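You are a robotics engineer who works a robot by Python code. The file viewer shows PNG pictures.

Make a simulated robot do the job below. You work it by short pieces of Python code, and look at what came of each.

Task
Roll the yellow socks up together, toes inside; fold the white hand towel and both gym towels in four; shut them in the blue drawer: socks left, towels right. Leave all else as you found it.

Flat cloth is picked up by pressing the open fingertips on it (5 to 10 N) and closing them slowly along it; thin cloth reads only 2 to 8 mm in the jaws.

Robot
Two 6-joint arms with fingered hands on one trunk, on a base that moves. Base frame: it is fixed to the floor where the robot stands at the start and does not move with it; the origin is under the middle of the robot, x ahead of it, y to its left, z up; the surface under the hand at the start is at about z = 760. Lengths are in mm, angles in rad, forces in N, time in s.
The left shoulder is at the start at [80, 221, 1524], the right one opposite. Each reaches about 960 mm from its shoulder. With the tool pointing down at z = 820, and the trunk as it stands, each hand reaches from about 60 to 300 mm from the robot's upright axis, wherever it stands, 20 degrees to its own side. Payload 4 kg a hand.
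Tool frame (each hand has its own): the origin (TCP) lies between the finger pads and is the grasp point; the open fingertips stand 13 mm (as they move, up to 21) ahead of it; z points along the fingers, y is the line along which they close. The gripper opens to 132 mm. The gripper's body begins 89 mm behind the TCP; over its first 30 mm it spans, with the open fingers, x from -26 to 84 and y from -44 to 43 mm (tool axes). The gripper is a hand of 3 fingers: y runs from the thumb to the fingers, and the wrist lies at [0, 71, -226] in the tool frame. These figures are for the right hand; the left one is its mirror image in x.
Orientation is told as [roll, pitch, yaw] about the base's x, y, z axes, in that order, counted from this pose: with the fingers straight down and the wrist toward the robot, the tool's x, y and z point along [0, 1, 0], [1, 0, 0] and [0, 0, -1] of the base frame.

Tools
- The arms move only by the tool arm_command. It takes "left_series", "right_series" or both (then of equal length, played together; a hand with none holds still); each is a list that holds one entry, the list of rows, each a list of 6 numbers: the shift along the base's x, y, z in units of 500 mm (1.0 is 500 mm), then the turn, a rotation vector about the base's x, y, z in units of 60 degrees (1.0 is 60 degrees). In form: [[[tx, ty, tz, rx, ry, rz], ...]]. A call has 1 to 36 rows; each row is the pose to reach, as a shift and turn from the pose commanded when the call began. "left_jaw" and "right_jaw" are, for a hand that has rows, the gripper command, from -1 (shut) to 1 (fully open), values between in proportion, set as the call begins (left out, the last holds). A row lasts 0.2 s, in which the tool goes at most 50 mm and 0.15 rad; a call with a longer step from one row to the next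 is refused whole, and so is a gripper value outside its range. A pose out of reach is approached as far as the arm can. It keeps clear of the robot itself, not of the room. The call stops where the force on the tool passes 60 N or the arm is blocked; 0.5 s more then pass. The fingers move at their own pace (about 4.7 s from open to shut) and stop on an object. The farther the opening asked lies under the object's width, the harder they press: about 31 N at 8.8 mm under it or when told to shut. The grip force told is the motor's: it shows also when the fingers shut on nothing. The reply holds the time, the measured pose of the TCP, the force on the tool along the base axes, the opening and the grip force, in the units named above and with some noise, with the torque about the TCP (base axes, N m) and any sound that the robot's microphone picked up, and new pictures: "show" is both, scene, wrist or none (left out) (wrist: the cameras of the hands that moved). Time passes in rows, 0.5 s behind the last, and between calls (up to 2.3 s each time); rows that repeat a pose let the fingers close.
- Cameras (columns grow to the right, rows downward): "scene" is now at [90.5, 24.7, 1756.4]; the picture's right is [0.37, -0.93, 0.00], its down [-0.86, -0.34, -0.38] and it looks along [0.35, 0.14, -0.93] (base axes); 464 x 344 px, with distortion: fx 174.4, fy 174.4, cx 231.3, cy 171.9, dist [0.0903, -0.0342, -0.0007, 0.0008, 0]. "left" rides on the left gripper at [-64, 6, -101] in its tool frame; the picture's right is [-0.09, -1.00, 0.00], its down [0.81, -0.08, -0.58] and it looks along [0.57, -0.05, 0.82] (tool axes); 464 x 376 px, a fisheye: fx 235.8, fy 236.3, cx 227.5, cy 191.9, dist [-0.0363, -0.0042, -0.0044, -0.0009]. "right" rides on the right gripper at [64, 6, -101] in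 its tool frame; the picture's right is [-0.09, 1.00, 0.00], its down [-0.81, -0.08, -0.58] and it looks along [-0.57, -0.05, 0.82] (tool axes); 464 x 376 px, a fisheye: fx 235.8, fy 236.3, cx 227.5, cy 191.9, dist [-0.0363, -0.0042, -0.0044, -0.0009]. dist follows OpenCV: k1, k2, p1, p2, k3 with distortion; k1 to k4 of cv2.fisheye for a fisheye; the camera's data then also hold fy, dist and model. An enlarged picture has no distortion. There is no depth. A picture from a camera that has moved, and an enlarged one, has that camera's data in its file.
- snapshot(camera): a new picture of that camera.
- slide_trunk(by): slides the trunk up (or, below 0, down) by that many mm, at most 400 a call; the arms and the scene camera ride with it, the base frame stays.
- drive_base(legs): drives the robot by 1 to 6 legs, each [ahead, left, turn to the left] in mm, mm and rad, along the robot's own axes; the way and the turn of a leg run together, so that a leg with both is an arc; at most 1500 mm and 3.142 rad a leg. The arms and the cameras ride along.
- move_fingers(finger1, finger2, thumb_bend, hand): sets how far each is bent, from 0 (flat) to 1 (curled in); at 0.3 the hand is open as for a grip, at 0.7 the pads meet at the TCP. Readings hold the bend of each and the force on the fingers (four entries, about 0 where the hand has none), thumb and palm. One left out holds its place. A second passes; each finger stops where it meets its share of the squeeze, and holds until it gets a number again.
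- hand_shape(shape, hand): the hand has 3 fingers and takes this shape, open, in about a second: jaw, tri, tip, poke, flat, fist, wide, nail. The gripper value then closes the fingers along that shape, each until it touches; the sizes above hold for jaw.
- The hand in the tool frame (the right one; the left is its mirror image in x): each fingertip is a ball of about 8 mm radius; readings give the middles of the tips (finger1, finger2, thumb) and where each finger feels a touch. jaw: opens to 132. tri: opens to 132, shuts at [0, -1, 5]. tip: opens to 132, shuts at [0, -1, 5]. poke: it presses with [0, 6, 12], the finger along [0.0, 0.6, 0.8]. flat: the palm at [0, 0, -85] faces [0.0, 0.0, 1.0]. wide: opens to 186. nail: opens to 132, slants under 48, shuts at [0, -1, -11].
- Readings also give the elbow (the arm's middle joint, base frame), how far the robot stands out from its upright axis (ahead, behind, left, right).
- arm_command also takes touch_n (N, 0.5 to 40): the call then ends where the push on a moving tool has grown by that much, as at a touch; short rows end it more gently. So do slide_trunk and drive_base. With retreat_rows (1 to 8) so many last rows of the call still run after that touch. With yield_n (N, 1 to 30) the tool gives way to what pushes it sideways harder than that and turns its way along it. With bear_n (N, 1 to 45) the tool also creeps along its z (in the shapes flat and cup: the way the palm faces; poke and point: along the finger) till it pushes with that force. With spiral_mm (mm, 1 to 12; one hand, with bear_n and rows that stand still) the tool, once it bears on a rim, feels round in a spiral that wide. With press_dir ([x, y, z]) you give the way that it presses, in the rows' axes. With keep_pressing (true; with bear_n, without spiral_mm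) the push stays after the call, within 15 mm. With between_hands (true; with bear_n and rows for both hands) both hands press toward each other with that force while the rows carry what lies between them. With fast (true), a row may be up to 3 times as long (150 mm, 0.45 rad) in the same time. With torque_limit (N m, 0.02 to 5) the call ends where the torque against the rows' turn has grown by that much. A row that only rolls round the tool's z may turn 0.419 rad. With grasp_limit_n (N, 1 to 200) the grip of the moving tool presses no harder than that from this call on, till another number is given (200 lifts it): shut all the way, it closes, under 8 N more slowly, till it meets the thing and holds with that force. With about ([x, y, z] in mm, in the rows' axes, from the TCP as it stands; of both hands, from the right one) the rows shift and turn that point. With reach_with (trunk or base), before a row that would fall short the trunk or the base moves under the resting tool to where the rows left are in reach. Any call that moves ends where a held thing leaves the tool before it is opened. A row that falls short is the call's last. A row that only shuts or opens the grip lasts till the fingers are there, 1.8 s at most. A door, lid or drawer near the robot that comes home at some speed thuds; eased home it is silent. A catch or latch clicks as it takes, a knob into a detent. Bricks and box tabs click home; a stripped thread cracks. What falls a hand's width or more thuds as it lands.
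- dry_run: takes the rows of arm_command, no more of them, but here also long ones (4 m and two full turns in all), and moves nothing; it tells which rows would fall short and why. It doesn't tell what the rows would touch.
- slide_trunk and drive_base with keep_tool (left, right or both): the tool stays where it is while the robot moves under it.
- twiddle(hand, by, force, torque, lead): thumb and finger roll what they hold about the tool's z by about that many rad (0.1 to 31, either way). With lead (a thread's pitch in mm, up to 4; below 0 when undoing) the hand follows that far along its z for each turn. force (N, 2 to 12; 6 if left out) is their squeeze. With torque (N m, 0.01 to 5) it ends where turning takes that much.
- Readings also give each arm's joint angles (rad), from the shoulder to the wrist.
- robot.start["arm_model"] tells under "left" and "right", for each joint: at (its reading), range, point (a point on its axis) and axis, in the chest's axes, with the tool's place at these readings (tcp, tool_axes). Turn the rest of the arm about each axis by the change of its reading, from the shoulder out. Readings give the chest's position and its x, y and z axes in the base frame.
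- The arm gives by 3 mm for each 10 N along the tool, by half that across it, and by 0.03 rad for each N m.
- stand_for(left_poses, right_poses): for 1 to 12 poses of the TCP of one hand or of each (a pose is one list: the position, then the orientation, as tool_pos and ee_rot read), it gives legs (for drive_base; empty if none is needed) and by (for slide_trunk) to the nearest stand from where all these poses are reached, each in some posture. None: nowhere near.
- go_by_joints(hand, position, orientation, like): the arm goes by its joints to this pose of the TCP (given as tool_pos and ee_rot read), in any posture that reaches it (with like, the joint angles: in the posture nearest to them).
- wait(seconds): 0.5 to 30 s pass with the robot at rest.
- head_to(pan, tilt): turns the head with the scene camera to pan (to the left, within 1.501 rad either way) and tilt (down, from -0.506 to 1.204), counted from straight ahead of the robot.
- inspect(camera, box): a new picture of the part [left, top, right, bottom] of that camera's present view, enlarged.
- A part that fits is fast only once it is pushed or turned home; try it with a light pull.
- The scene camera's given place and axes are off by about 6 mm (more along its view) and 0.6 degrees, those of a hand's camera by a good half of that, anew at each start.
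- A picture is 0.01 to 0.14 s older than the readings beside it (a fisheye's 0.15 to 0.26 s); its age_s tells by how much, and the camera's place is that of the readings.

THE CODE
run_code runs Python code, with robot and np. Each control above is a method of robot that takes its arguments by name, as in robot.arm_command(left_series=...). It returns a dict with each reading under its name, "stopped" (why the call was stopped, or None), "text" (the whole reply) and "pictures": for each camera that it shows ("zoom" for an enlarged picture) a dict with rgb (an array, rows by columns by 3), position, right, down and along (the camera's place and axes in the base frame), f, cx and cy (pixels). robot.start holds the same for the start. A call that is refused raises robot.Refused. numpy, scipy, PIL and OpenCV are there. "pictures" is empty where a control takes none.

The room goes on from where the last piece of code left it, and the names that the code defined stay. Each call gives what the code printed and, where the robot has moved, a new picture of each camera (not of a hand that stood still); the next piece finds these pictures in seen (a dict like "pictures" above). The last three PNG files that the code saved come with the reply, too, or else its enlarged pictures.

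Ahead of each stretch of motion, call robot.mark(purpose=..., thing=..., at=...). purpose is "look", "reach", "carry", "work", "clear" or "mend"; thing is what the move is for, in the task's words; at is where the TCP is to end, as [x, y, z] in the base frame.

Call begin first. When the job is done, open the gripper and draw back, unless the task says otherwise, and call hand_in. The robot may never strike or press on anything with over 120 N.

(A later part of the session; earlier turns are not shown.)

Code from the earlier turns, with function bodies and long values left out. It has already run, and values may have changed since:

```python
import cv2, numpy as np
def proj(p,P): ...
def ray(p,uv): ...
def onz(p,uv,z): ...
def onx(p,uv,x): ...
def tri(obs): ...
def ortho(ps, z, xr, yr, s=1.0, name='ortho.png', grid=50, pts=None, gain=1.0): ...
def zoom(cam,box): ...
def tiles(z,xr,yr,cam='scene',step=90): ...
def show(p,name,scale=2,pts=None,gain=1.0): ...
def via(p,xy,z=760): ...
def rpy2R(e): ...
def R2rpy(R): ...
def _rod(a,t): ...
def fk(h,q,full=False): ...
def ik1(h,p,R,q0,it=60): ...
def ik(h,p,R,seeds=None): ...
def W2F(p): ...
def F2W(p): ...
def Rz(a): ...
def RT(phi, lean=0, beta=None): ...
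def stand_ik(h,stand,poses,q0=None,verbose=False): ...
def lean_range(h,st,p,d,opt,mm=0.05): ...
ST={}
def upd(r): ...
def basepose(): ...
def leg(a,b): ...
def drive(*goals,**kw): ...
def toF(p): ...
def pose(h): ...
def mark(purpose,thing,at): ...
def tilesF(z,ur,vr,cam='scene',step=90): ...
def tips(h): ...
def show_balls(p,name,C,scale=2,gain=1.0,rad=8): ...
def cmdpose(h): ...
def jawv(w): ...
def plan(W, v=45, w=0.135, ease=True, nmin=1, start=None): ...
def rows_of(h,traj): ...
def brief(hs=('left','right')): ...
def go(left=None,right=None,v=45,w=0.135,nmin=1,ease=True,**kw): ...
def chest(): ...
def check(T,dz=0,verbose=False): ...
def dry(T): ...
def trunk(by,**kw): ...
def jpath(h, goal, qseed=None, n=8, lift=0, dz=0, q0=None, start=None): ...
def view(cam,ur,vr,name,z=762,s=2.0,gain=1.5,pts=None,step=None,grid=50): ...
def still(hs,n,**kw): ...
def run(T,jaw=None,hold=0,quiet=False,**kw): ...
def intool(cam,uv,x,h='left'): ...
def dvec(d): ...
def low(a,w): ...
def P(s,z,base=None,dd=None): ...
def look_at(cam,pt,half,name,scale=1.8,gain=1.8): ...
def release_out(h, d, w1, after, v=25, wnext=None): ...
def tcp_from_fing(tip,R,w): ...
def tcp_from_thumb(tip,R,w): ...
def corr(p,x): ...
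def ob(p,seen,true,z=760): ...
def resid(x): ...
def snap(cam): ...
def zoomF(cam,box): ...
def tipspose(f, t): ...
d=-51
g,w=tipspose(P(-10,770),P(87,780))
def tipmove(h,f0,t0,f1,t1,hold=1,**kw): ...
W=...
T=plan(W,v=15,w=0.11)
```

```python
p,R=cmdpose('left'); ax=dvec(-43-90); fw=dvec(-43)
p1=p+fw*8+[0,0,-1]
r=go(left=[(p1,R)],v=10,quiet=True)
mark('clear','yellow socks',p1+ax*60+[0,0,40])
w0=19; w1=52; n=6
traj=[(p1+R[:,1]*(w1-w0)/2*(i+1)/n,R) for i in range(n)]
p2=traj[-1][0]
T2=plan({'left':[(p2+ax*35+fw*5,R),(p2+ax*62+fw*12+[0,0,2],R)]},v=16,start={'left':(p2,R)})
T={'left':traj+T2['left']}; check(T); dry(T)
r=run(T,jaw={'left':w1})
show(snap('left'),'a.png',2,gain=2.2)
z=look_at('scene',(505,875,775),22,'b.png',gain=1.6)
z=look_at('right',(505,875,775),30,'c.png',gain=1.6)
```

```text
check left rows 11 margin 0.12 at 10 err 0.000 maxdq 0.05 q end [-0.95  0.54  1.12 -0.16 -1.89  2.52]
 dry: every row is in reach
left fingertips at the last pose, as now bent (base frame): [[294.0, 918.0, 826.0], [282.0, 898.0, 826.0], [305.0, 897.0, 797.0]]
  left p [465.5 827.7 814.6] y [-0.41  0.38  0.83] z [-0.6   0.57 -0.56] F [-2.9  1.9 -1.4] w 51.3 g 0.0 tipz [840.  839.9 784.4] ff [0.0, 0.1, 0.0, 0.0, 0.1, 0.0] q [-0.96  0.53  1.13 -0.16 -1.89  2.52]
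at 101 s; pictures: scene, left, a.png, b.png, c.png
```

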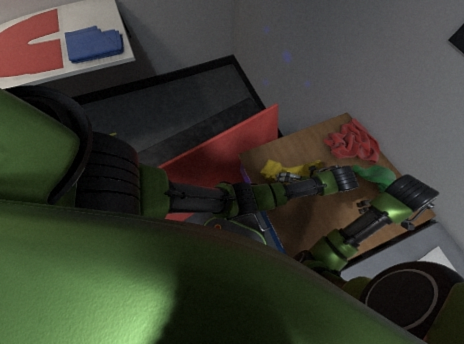

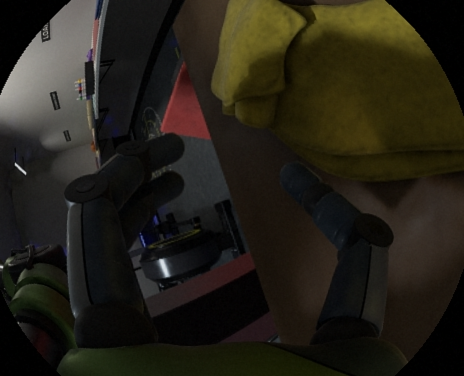

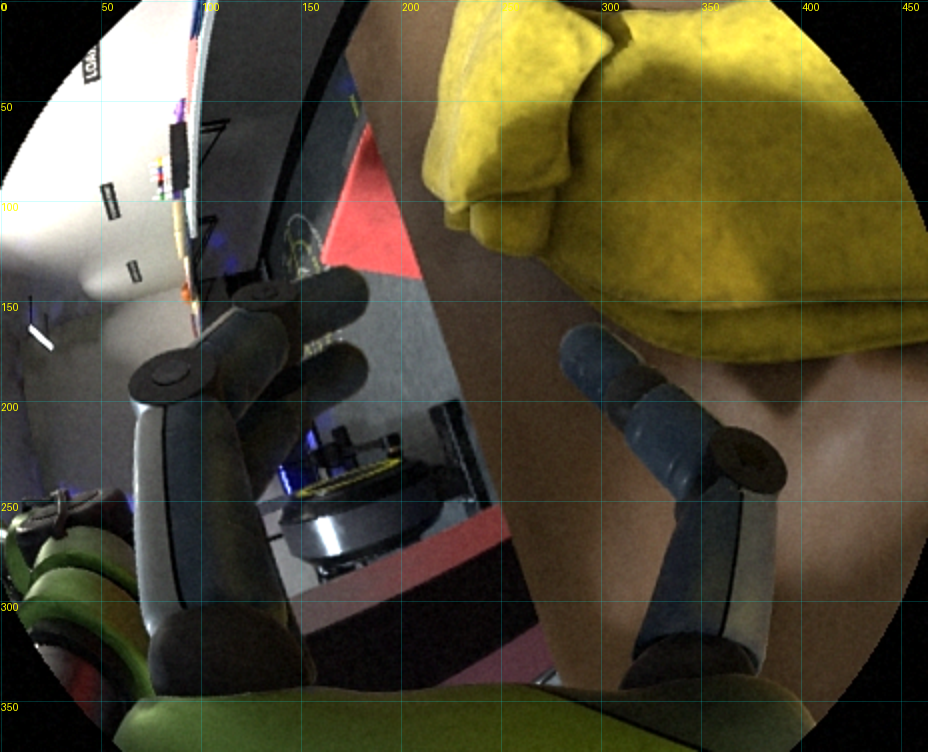

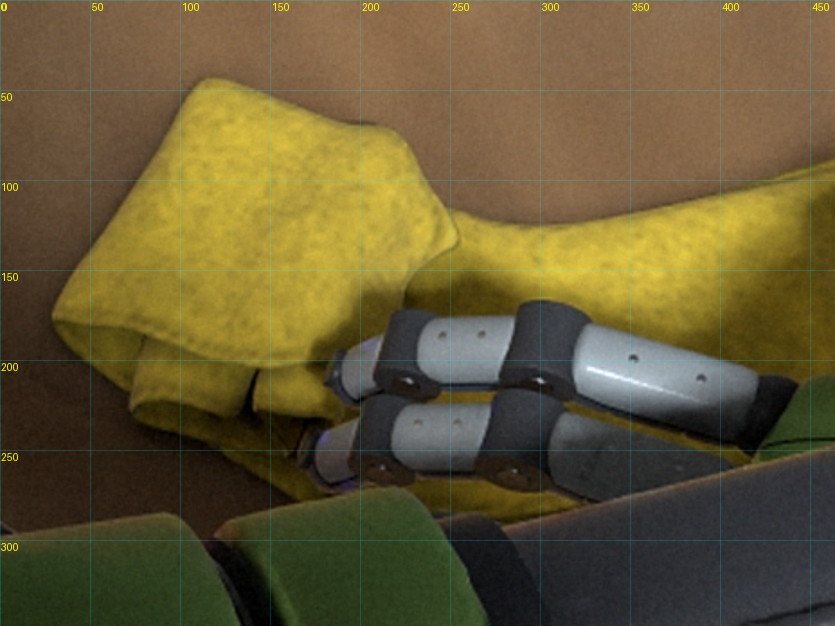

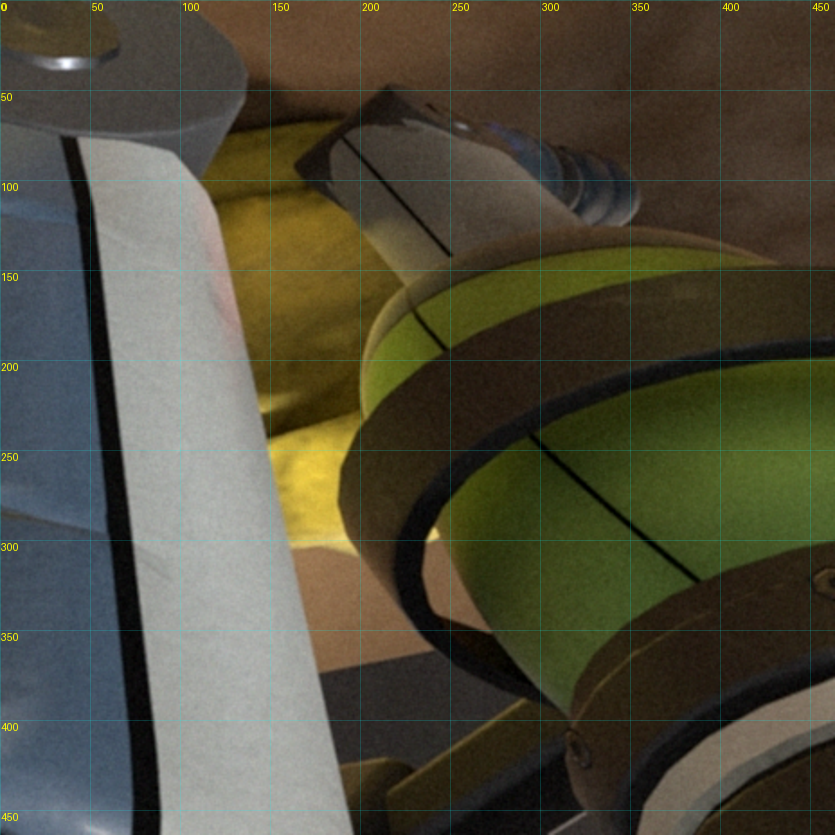

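```python
T=plan({'left':[((462,835,845),RT(135,40,-43)),((470,915,850),RT(130,0))]},v=30); check(T)
mark('reach','yellow socks',(470,915,850))
r=run(T,jaw={'left':60})
Lz=view('left',(380,620),(780,1020),'a.png',s=3.2,gain=2.0,z=772,step=120)
z=look_at('scene',(490,880,775),16,'b.png',gain=1.6)
z=look_at('right',(490,880,775),26,'c.png',gain=1.6)
```

```text
check left rows 9 margin 0.07 at 1 err 0.000 maxdq 0.18 q end [-0.44  0.22  1.83  0.66 -1.73  2.13]
  left p [470.1 914.7 850. ] y [-0.64  0.77  0.  ] z [ 0.  0. -1.] F [-0.1 -0.7 -0.5] w 59.7 g 0.0 tipz [844.9 845.4 846. ] ff [0.1, 0.0, 0.1, 0.0, 0.0, 0.0] q [-0.45  0.21  1.84  0.65 -1.73  2.14]
at 103 s; pictures: scene, left, a.png, b.png, c.png
```

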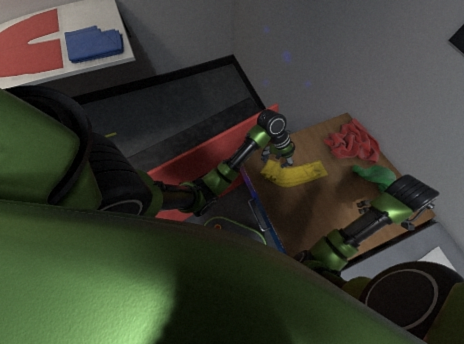

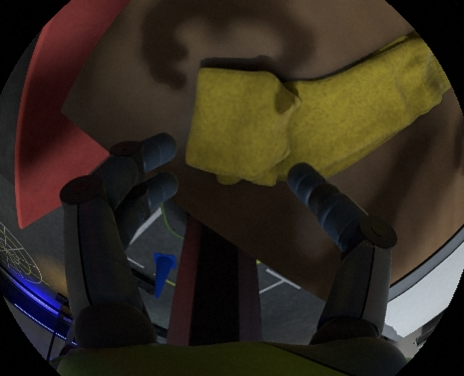

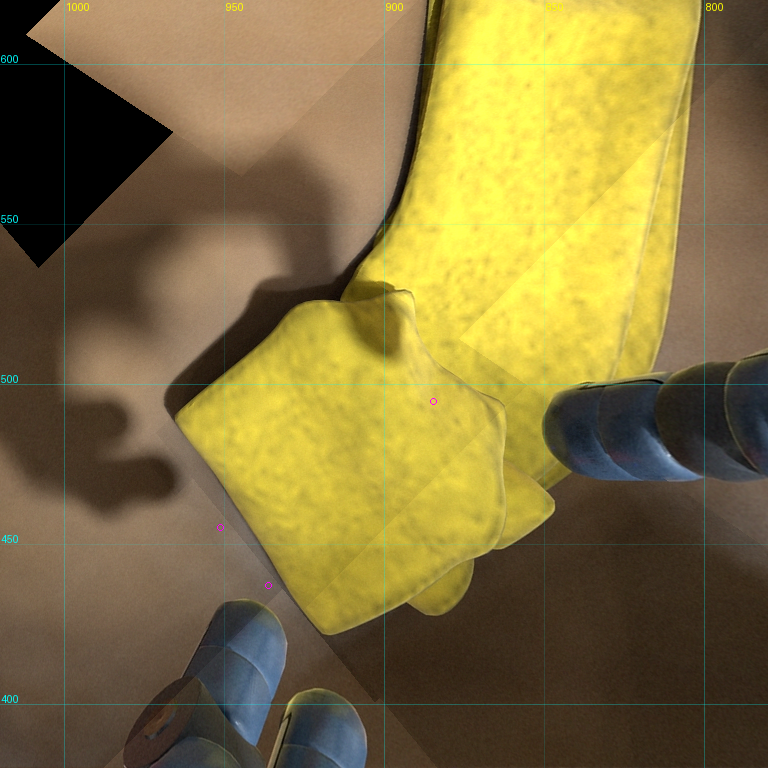

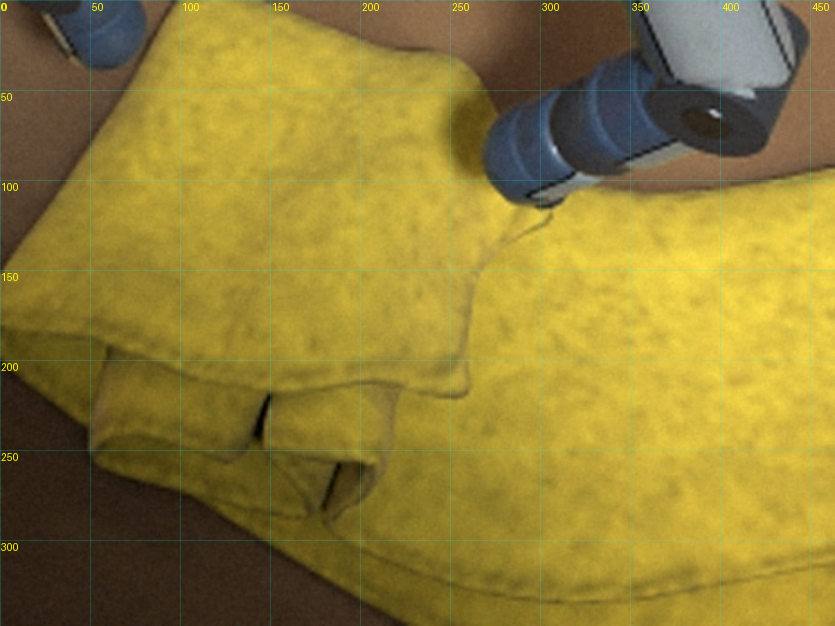

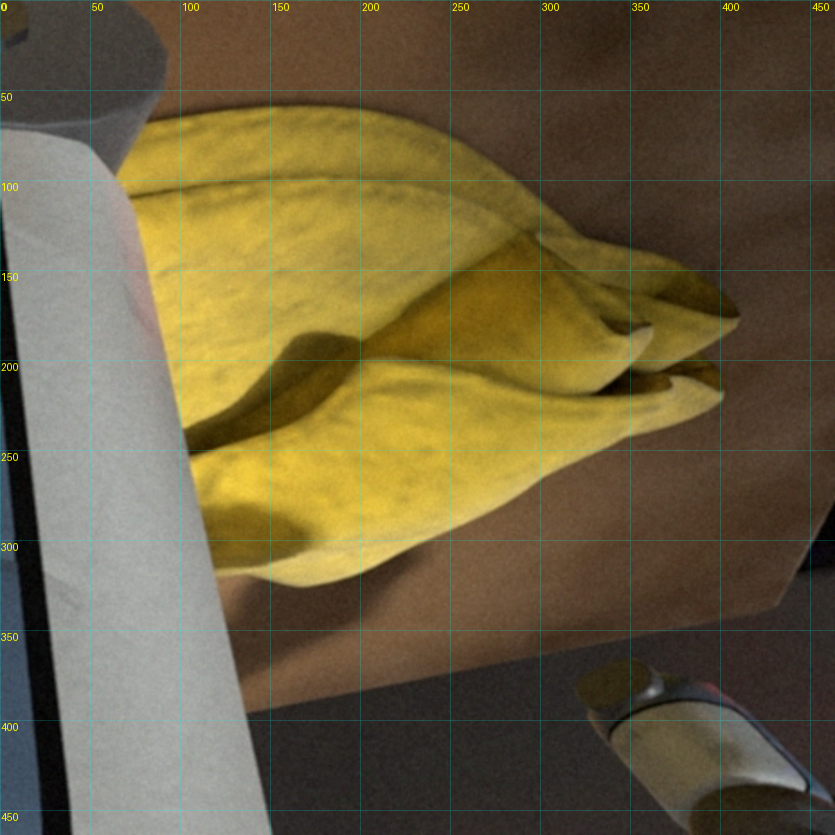

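```python
d=-56.5; p0=np.array([455,940,0.])
g,w=tipspose(P(-14,771),P(18,776)); print(g[0],w)
T=plan({'left':[(g[0]+[0,0,28],g[1]),g]},v=18); T['left']=[T['left'][0]]*1+T['left']; check(T)
mark('reach','yellow socks',g[0])
T0=plan({'left':[(g[0]+[0,0,30],g[1])]},v=7,ease=False)
r=run(T0,jaw={'left':w},quiet=True)
r=go(left=[g],v=15)
show(snap('left'),'a.png',2,gain=2.2)
z=look_at('scene',P(30,775),18,'b.png',gain=1.6)
```

```text
[455.72 938.91 777.95] 16.388269481403363
 check left rows 7 margin 0.28 at 0 err 0.000 maxdq 0.08 q end [-0.3   0.16  1.65  0.86 -1.66  1.81]
  left p [455.6 939.1 778.8] y [-0.55  0.82 -0.15] z [ 0.09 -0.13 -0.99] F [ 0.2 -1.8  2.7] w 17.0 g 0.1 tipz [771.9 772.2 777.3] ff [0.1, 0.0, 0.0, 0.0, 0.0, 0.0] q [-0.3   0.15  1.66  0.85 -1.66  1.82]
at 107 s; pictures: scene, left, a.png, b.png
```

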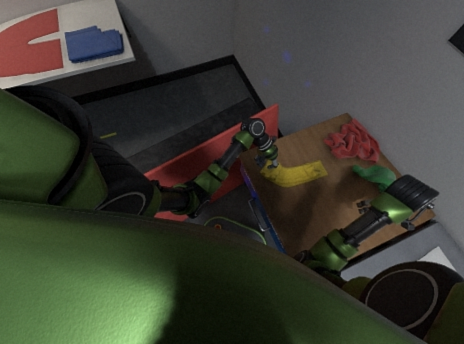

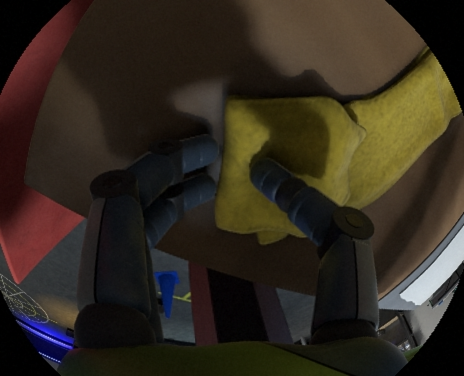

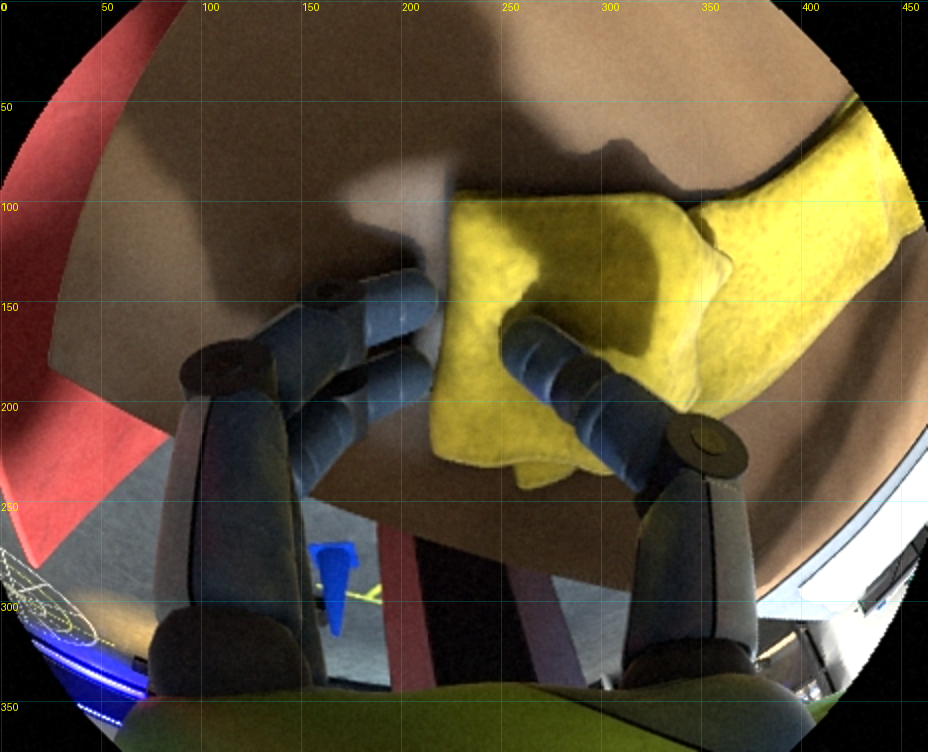

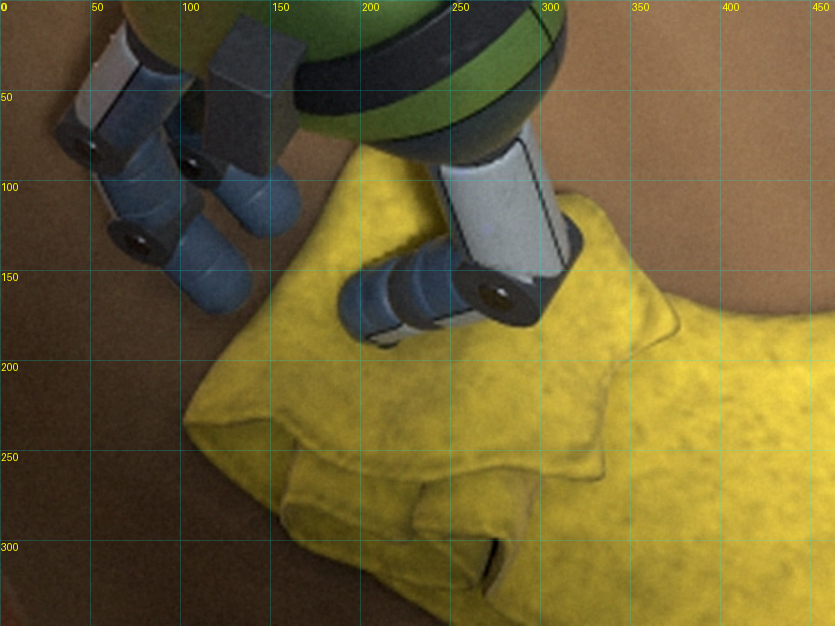

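```python
mark('work','yellow socks',(548,860,805))
g2=(g[0]+[0,0,-2.5],RT(d+180,-6,d))
r=go(left=[g2],v=5,quiet=True)
r=still(['left'],6,bear_n=6,jaw={'left':0},grasp_limit_n=16)
print(ST['left_fingertips'])
show(snap('left'),'c.png',1.6,gain=2.2)
r=go(left=[(P(6,795),RT(d+180,0,d)),(P(24,822),RT(d+183,10,d+3))],v=15)
show(snap('left'),'a.png',2,gain=2.2)
z=look_at('scene',P(40,790),20,'b.png',gain=1.6)
```

```text
note: ['left_mean force: [0.32, -0.52, 3.86]', 'right_mean force: [-0.2, 0.24, 0.19]']
  left p [455.9 939.2 776.2] y [-0.55  0.83 -0.11] z [ 0.06 -0.09 -0.99] F [ 0.3 -0.4  5.1] w 0.9 g 16.4 tipz [772.1 772.8 776.3] ff [0.0, 0.0, 0.0, 0.0, 0.0, 0.0] q [-0.33  0.15  1.67  0.8  -1.65  1.83]
[[-12.3, 0.0, 4.2], [11.7, -1.1, 3.5], [0.2, -9.3, 0.9]]
  note: ['stopped in row 5 (left hand): the held thing left the tool; the commanded pose is now the measured one']
  STOPPED stopped in row 5 (left hand): the held thing left the tool; the commanded pose is now the measured one
  left p [468.3 919.8 821.7] y [-0.59  0.79  0.18] z [-0.11  0.14 -0.98] F [-0.8  0.4 -0.7] w 0.0 g 15.7 tipz [818.3 818.4 818.9] ff [0.0, 0.1, 0.0, 0.0, 0.0, 0.0] q [-0.52  0.24  1.74  0.49 -1.76  2.09]
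at 112 s; pictures: scene, left, c.png, a.png, b.png
```

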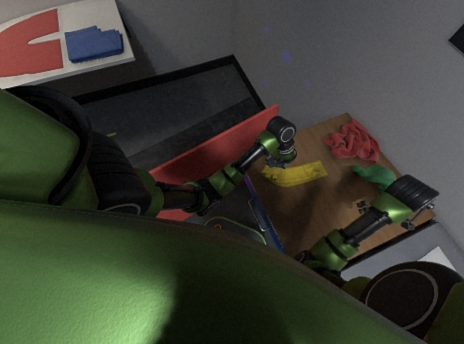

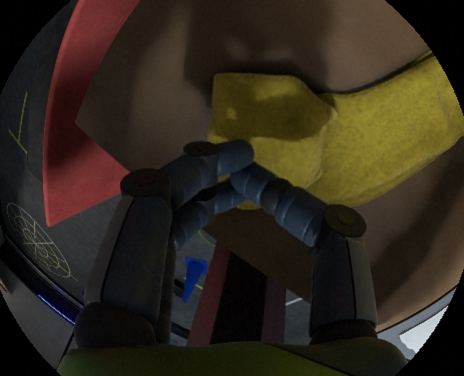

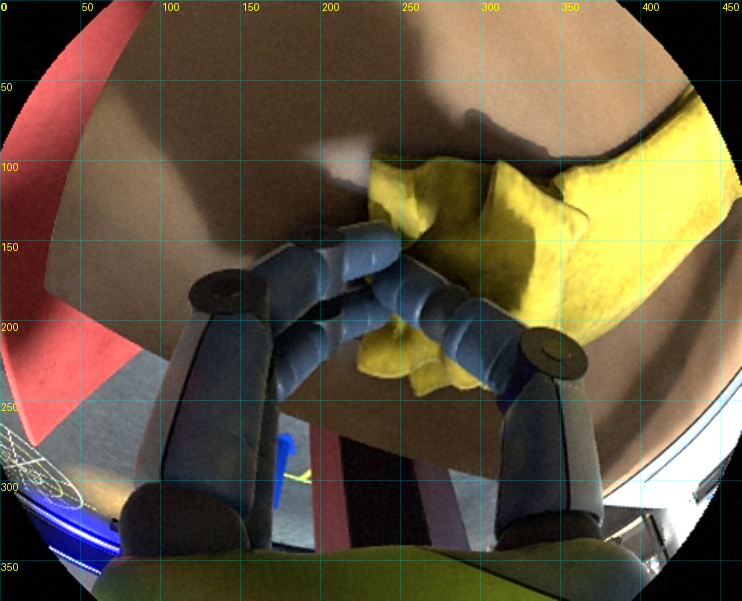

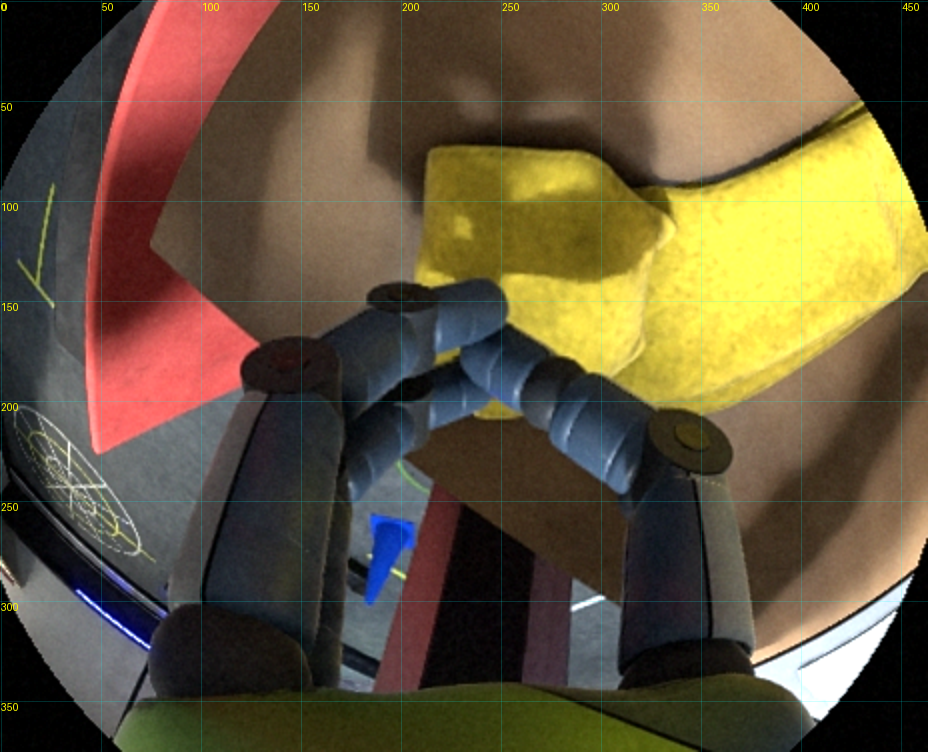

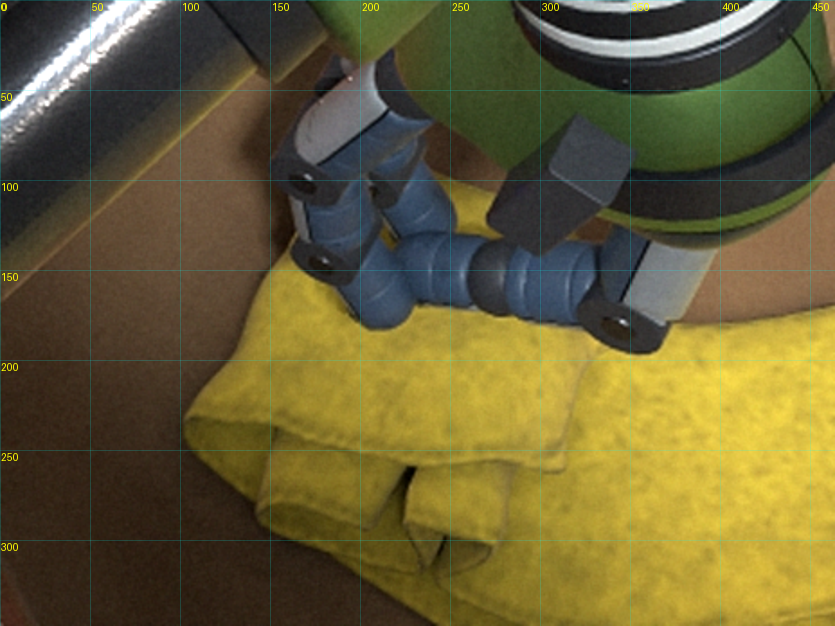

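```python
Lz=view('left',(390,580),(810,1000),'a.png',s=4,gain=2.0,z=778,step=120,grid=10)
Sz=view('scene',(390,580),(810,1000),'b.png',s=4,gain=1.5,z=778,step=30,grid=10)
```

```text
at 112 s; pictures: a.png, b.png
```

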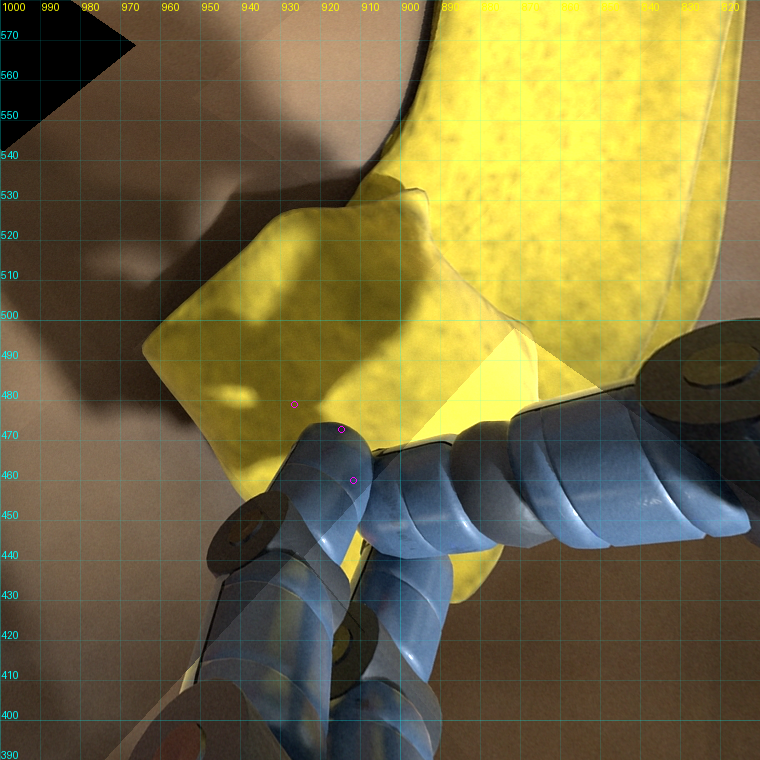

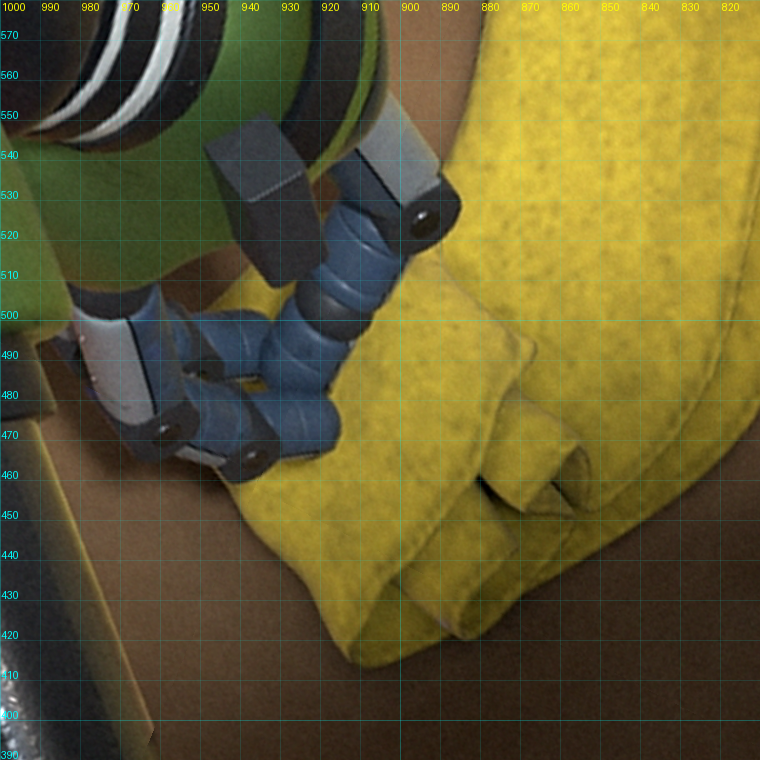

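```python
d=-54; p0=np.array([456,939,0.])
f0,t0=P(-12,770.5),P(68,779.5)
g,w=tipspose(f0,t0); print(g[0],w)
mark('mend','yellow socks',g[0])
T=plan({'left':[(g[0]+[0,0,38],g[1])]},v=3,w=0.03,ease=False,nmin=9)
r=run(T,jaw={'left':w},quiet=True)
r=go(left=[g],v=15)
mark('work','yellow socks',(539,865,801))
r=tipmove('left',f0,t0,P(2,770.5),P(38,779),grasp_limit_n=8)
print(ST['left_fingertips'])
show(snap('left'),'a.png',2,gain=2.2)
z=look_at('scene',P(30,780),20,'b.png',gain=1.6)
```

```text
[472.16 916.75 779.47] 64.5046582503149
  left p [472.  916.8 780.1] y [-0.59  0.8  -0.11] z [ 0.06 -0.09 -0.99] F [ 0.1 -1.1  1.1] w 64.6 g 0.1 tipz [770.7 770.3 780.9] ff [0.1, 0.0, 0.0, 0.0, 0.0, 0.0] q [-0.39  0.16  1.67  0.78 -1.59  1.92]
  left p [467.3 923.4 779.4] y [-0.57  0.79 -0.23] z [ 0.14 -0.18 -0.97] F [ 0.  -1.5  1.4] w 16.3 g 0.9 tipz [771.2 771.1 779.6] ff [0.0, 0.0, 0.1, 0.0, 0.0, 0.0] q [-0.32  0.14  1.66  0.92 -1.58  1.84]
[[-12.6, 15.6, 4.8], [12.2, 16.0, 4.7], [0.1, -17.0, 3.8]]
at 119 s; pictures: scene, left, a.png, b.png
```

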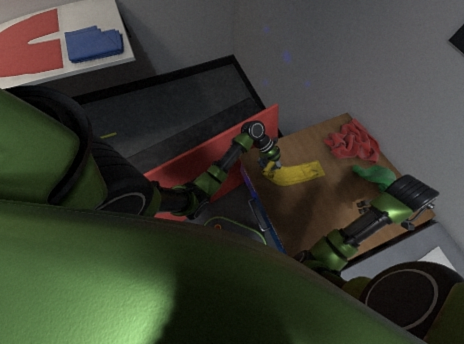

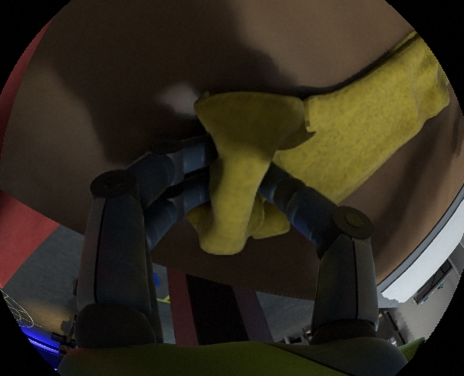

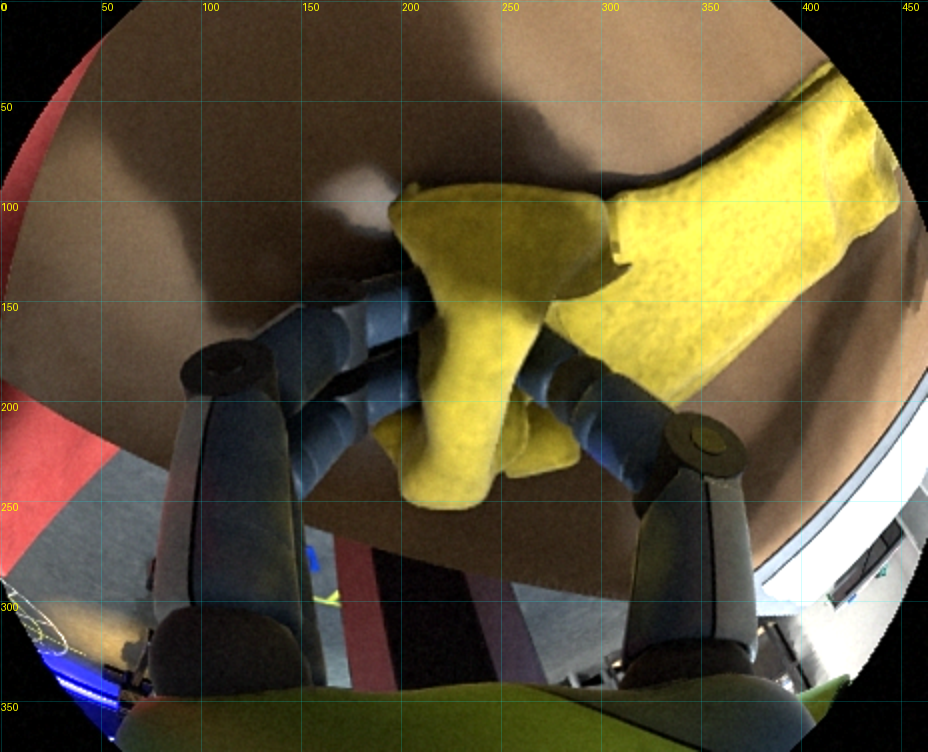

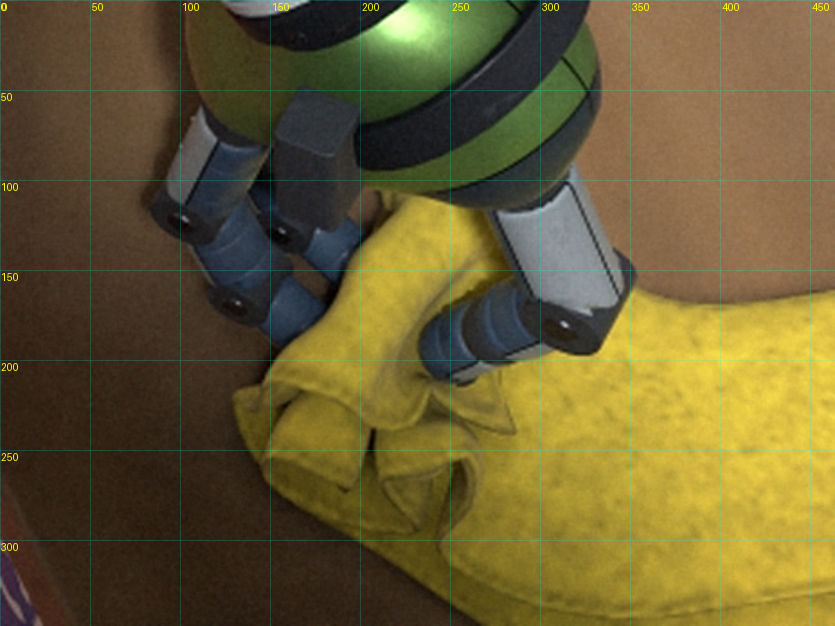

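```python
p,R=cmdpose('left')
r=run({'left':[(p+[0,0,-0.7],R)]*4},jaw={'left':0},grasp_limit_n=8)
print(ST['left_fingertips'])
r=go(left=[(P(26,800),RT(d+180,0,d)),(P(52,826),RT(d+188,25,d+8))],v=16,w=0.1)
show(snap('left'),'a.png',2,gain=2.2)
z=look_at('right',P(52,795),34,'b.png',gain=1.6)
```

```text
note: ['left_mean force: [1.05, -1.5, 2.01]', 'right_mean force: [-0.17, 0.13, 0.12]']
  left p [467.  923.  778.3] y [-0.57  0.79 -0.23] z [ 0.14 -0.18 -0.97] F [ 0.6 -1.4  2.1] w 13.8 g 8.1 tipz [770.4 771.7 778.7] ff [0.0, 0.0, 0.0, 0.1, 0.1, 0.0] q [-0.32  0.14  1.66  0.92 -1.58  1.84]
[[-12.2, 13.2, 5.0], [11.3, 12.6, 3.8], [0.7, -12.6, 2.6]]
  left p [487.  895.7 826.1] y [-0.63  0.65  0.42] z [-0.29  0.31 -0.91] F [-1.4  1.6 -1. ] w 12.2 g 8.3 tipz [826.  827.9 818. ] ff [0.0, 0.0, 0.0, 0.0, 0.1, 0.0] q [-0.69  0.35  1.6   0.21 -1.77  2.3 ]
at 122 s; pictures: scene, left, a.png, b.png
```

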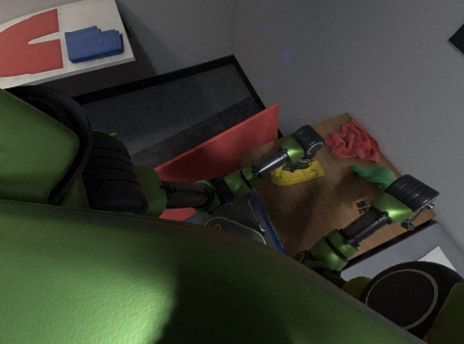

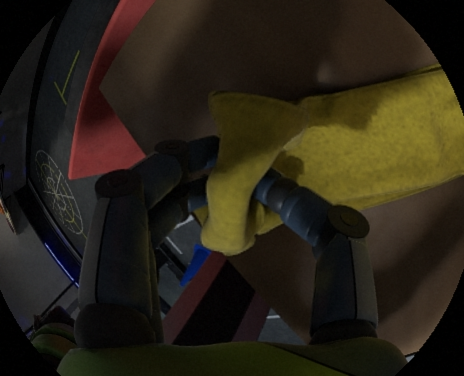

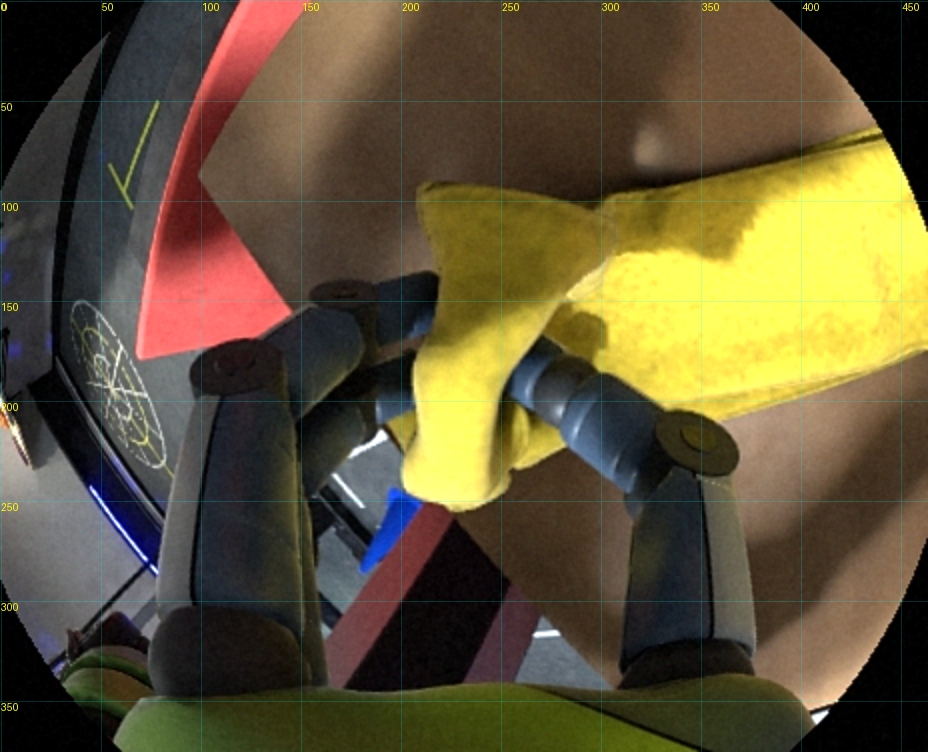

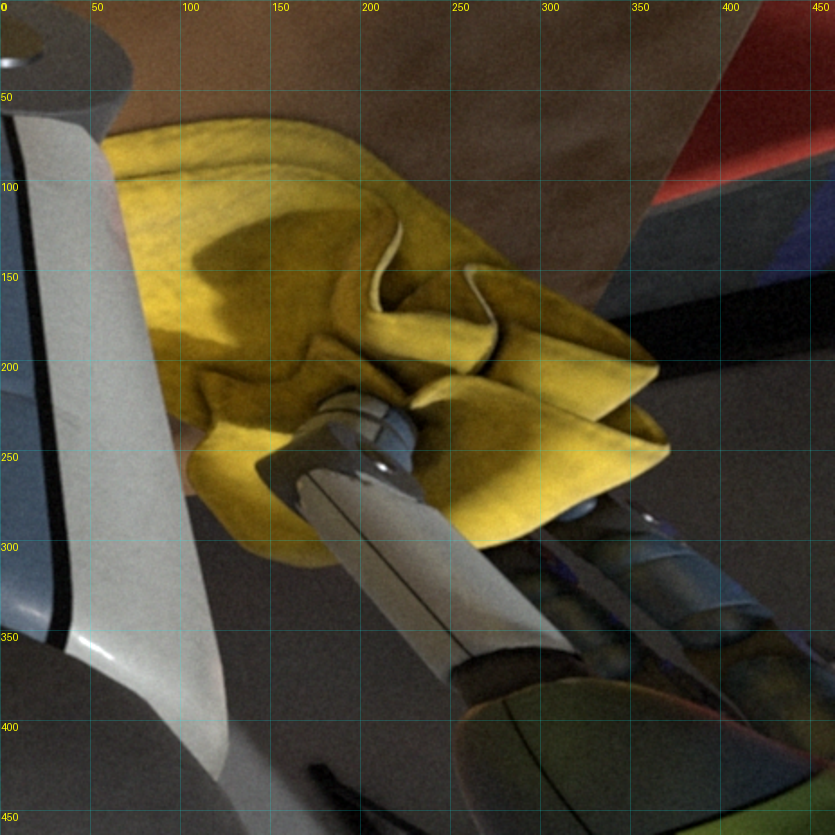

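```python
Lz=view('left',(400,720),(770,1010),'a.png',s=2.6,gain=1.8,z=765,step=120)
Sz=view('scene',(400,720),(770,1010),'b.png',s=2.6,gain=1.5,z=765,step=40)
for dd,a in ((-28,55),(-25,50),(-30,58)):
    T=plan({'left':[((515,880,822),RT(dd+175,42,dd-5)),((540,868,800),RT(dd+180,a,dd))]},v=16,w=0.1); check(T)
```

```text
check left rows 8 margin 0.23 at 1 err 0.072 maxdq 0.39 q end [-0.82  0.83  0.6  -0.11 -1.65  2.68]
 check left rows 8 margin 0.23 at 1 err 0.000 maxdq 0.25 q end [-0.8   0.89  0.48 -0.07 -1.53  2.72]
 check left rows 8 margin 0.00 at 6 err 0.191 maxdq 0.74 q end [-0.83  1.09  0.03 -0.14 -1.41  2.7 ]
at 122 s; pictures: a.png, b.png
```

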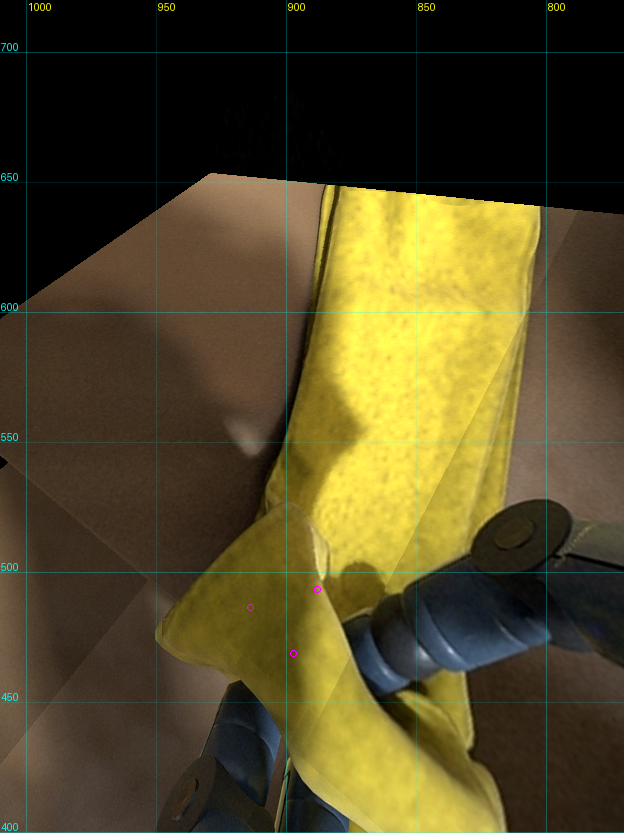

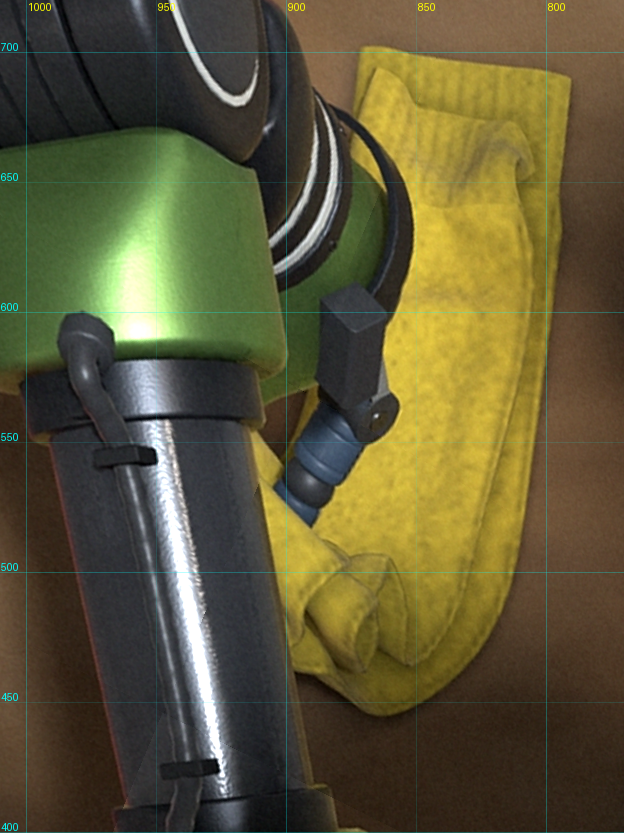

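```python
T=plan({'left':[((515,880,820),RT(146,40,-34)),((538,866,797),RT(151,48,-29))]},v=16,w=0.1); check(T); dry(T)
r=run(T)
show(snap('left'),'a.png',2,gain=2.2)
z=look_at('right',(520,870,780),34,'b.png',gain=1.6)
z=look_at('scene',(510,875,780),20,'c.png',gain=1.6)
```

```text
check left rows 7 margin 0.23 at 0 err 0.000 maxdq 0.21 q end [-0.81  0.8   0.66 -0.06 -1.58  2.66]
 dry: every row is in reach
left fingertips at the last pose, as now bent (base frame): [[356.0, 968.0, 803.0], [348.0, 945.0, 804.0], [369.0, 951.0, 786.0]]
  left p [538.9 865.5 796.2] y [-0.59  0.32  0.74] z [-0.65  0.36 -0.67] F [-3.4  1.3 -0.5] w 12.2 g 7.9 tipz [801.3 803.3 786. ] ff [0.1, 0.0, 0.0, 0.0, 0.0, 0.0] q [-0.82  0.79  0.68 -0.06 -1.59  2.66]
at 126 s; pictures: scene, left, a.png, b.png, c.png
```

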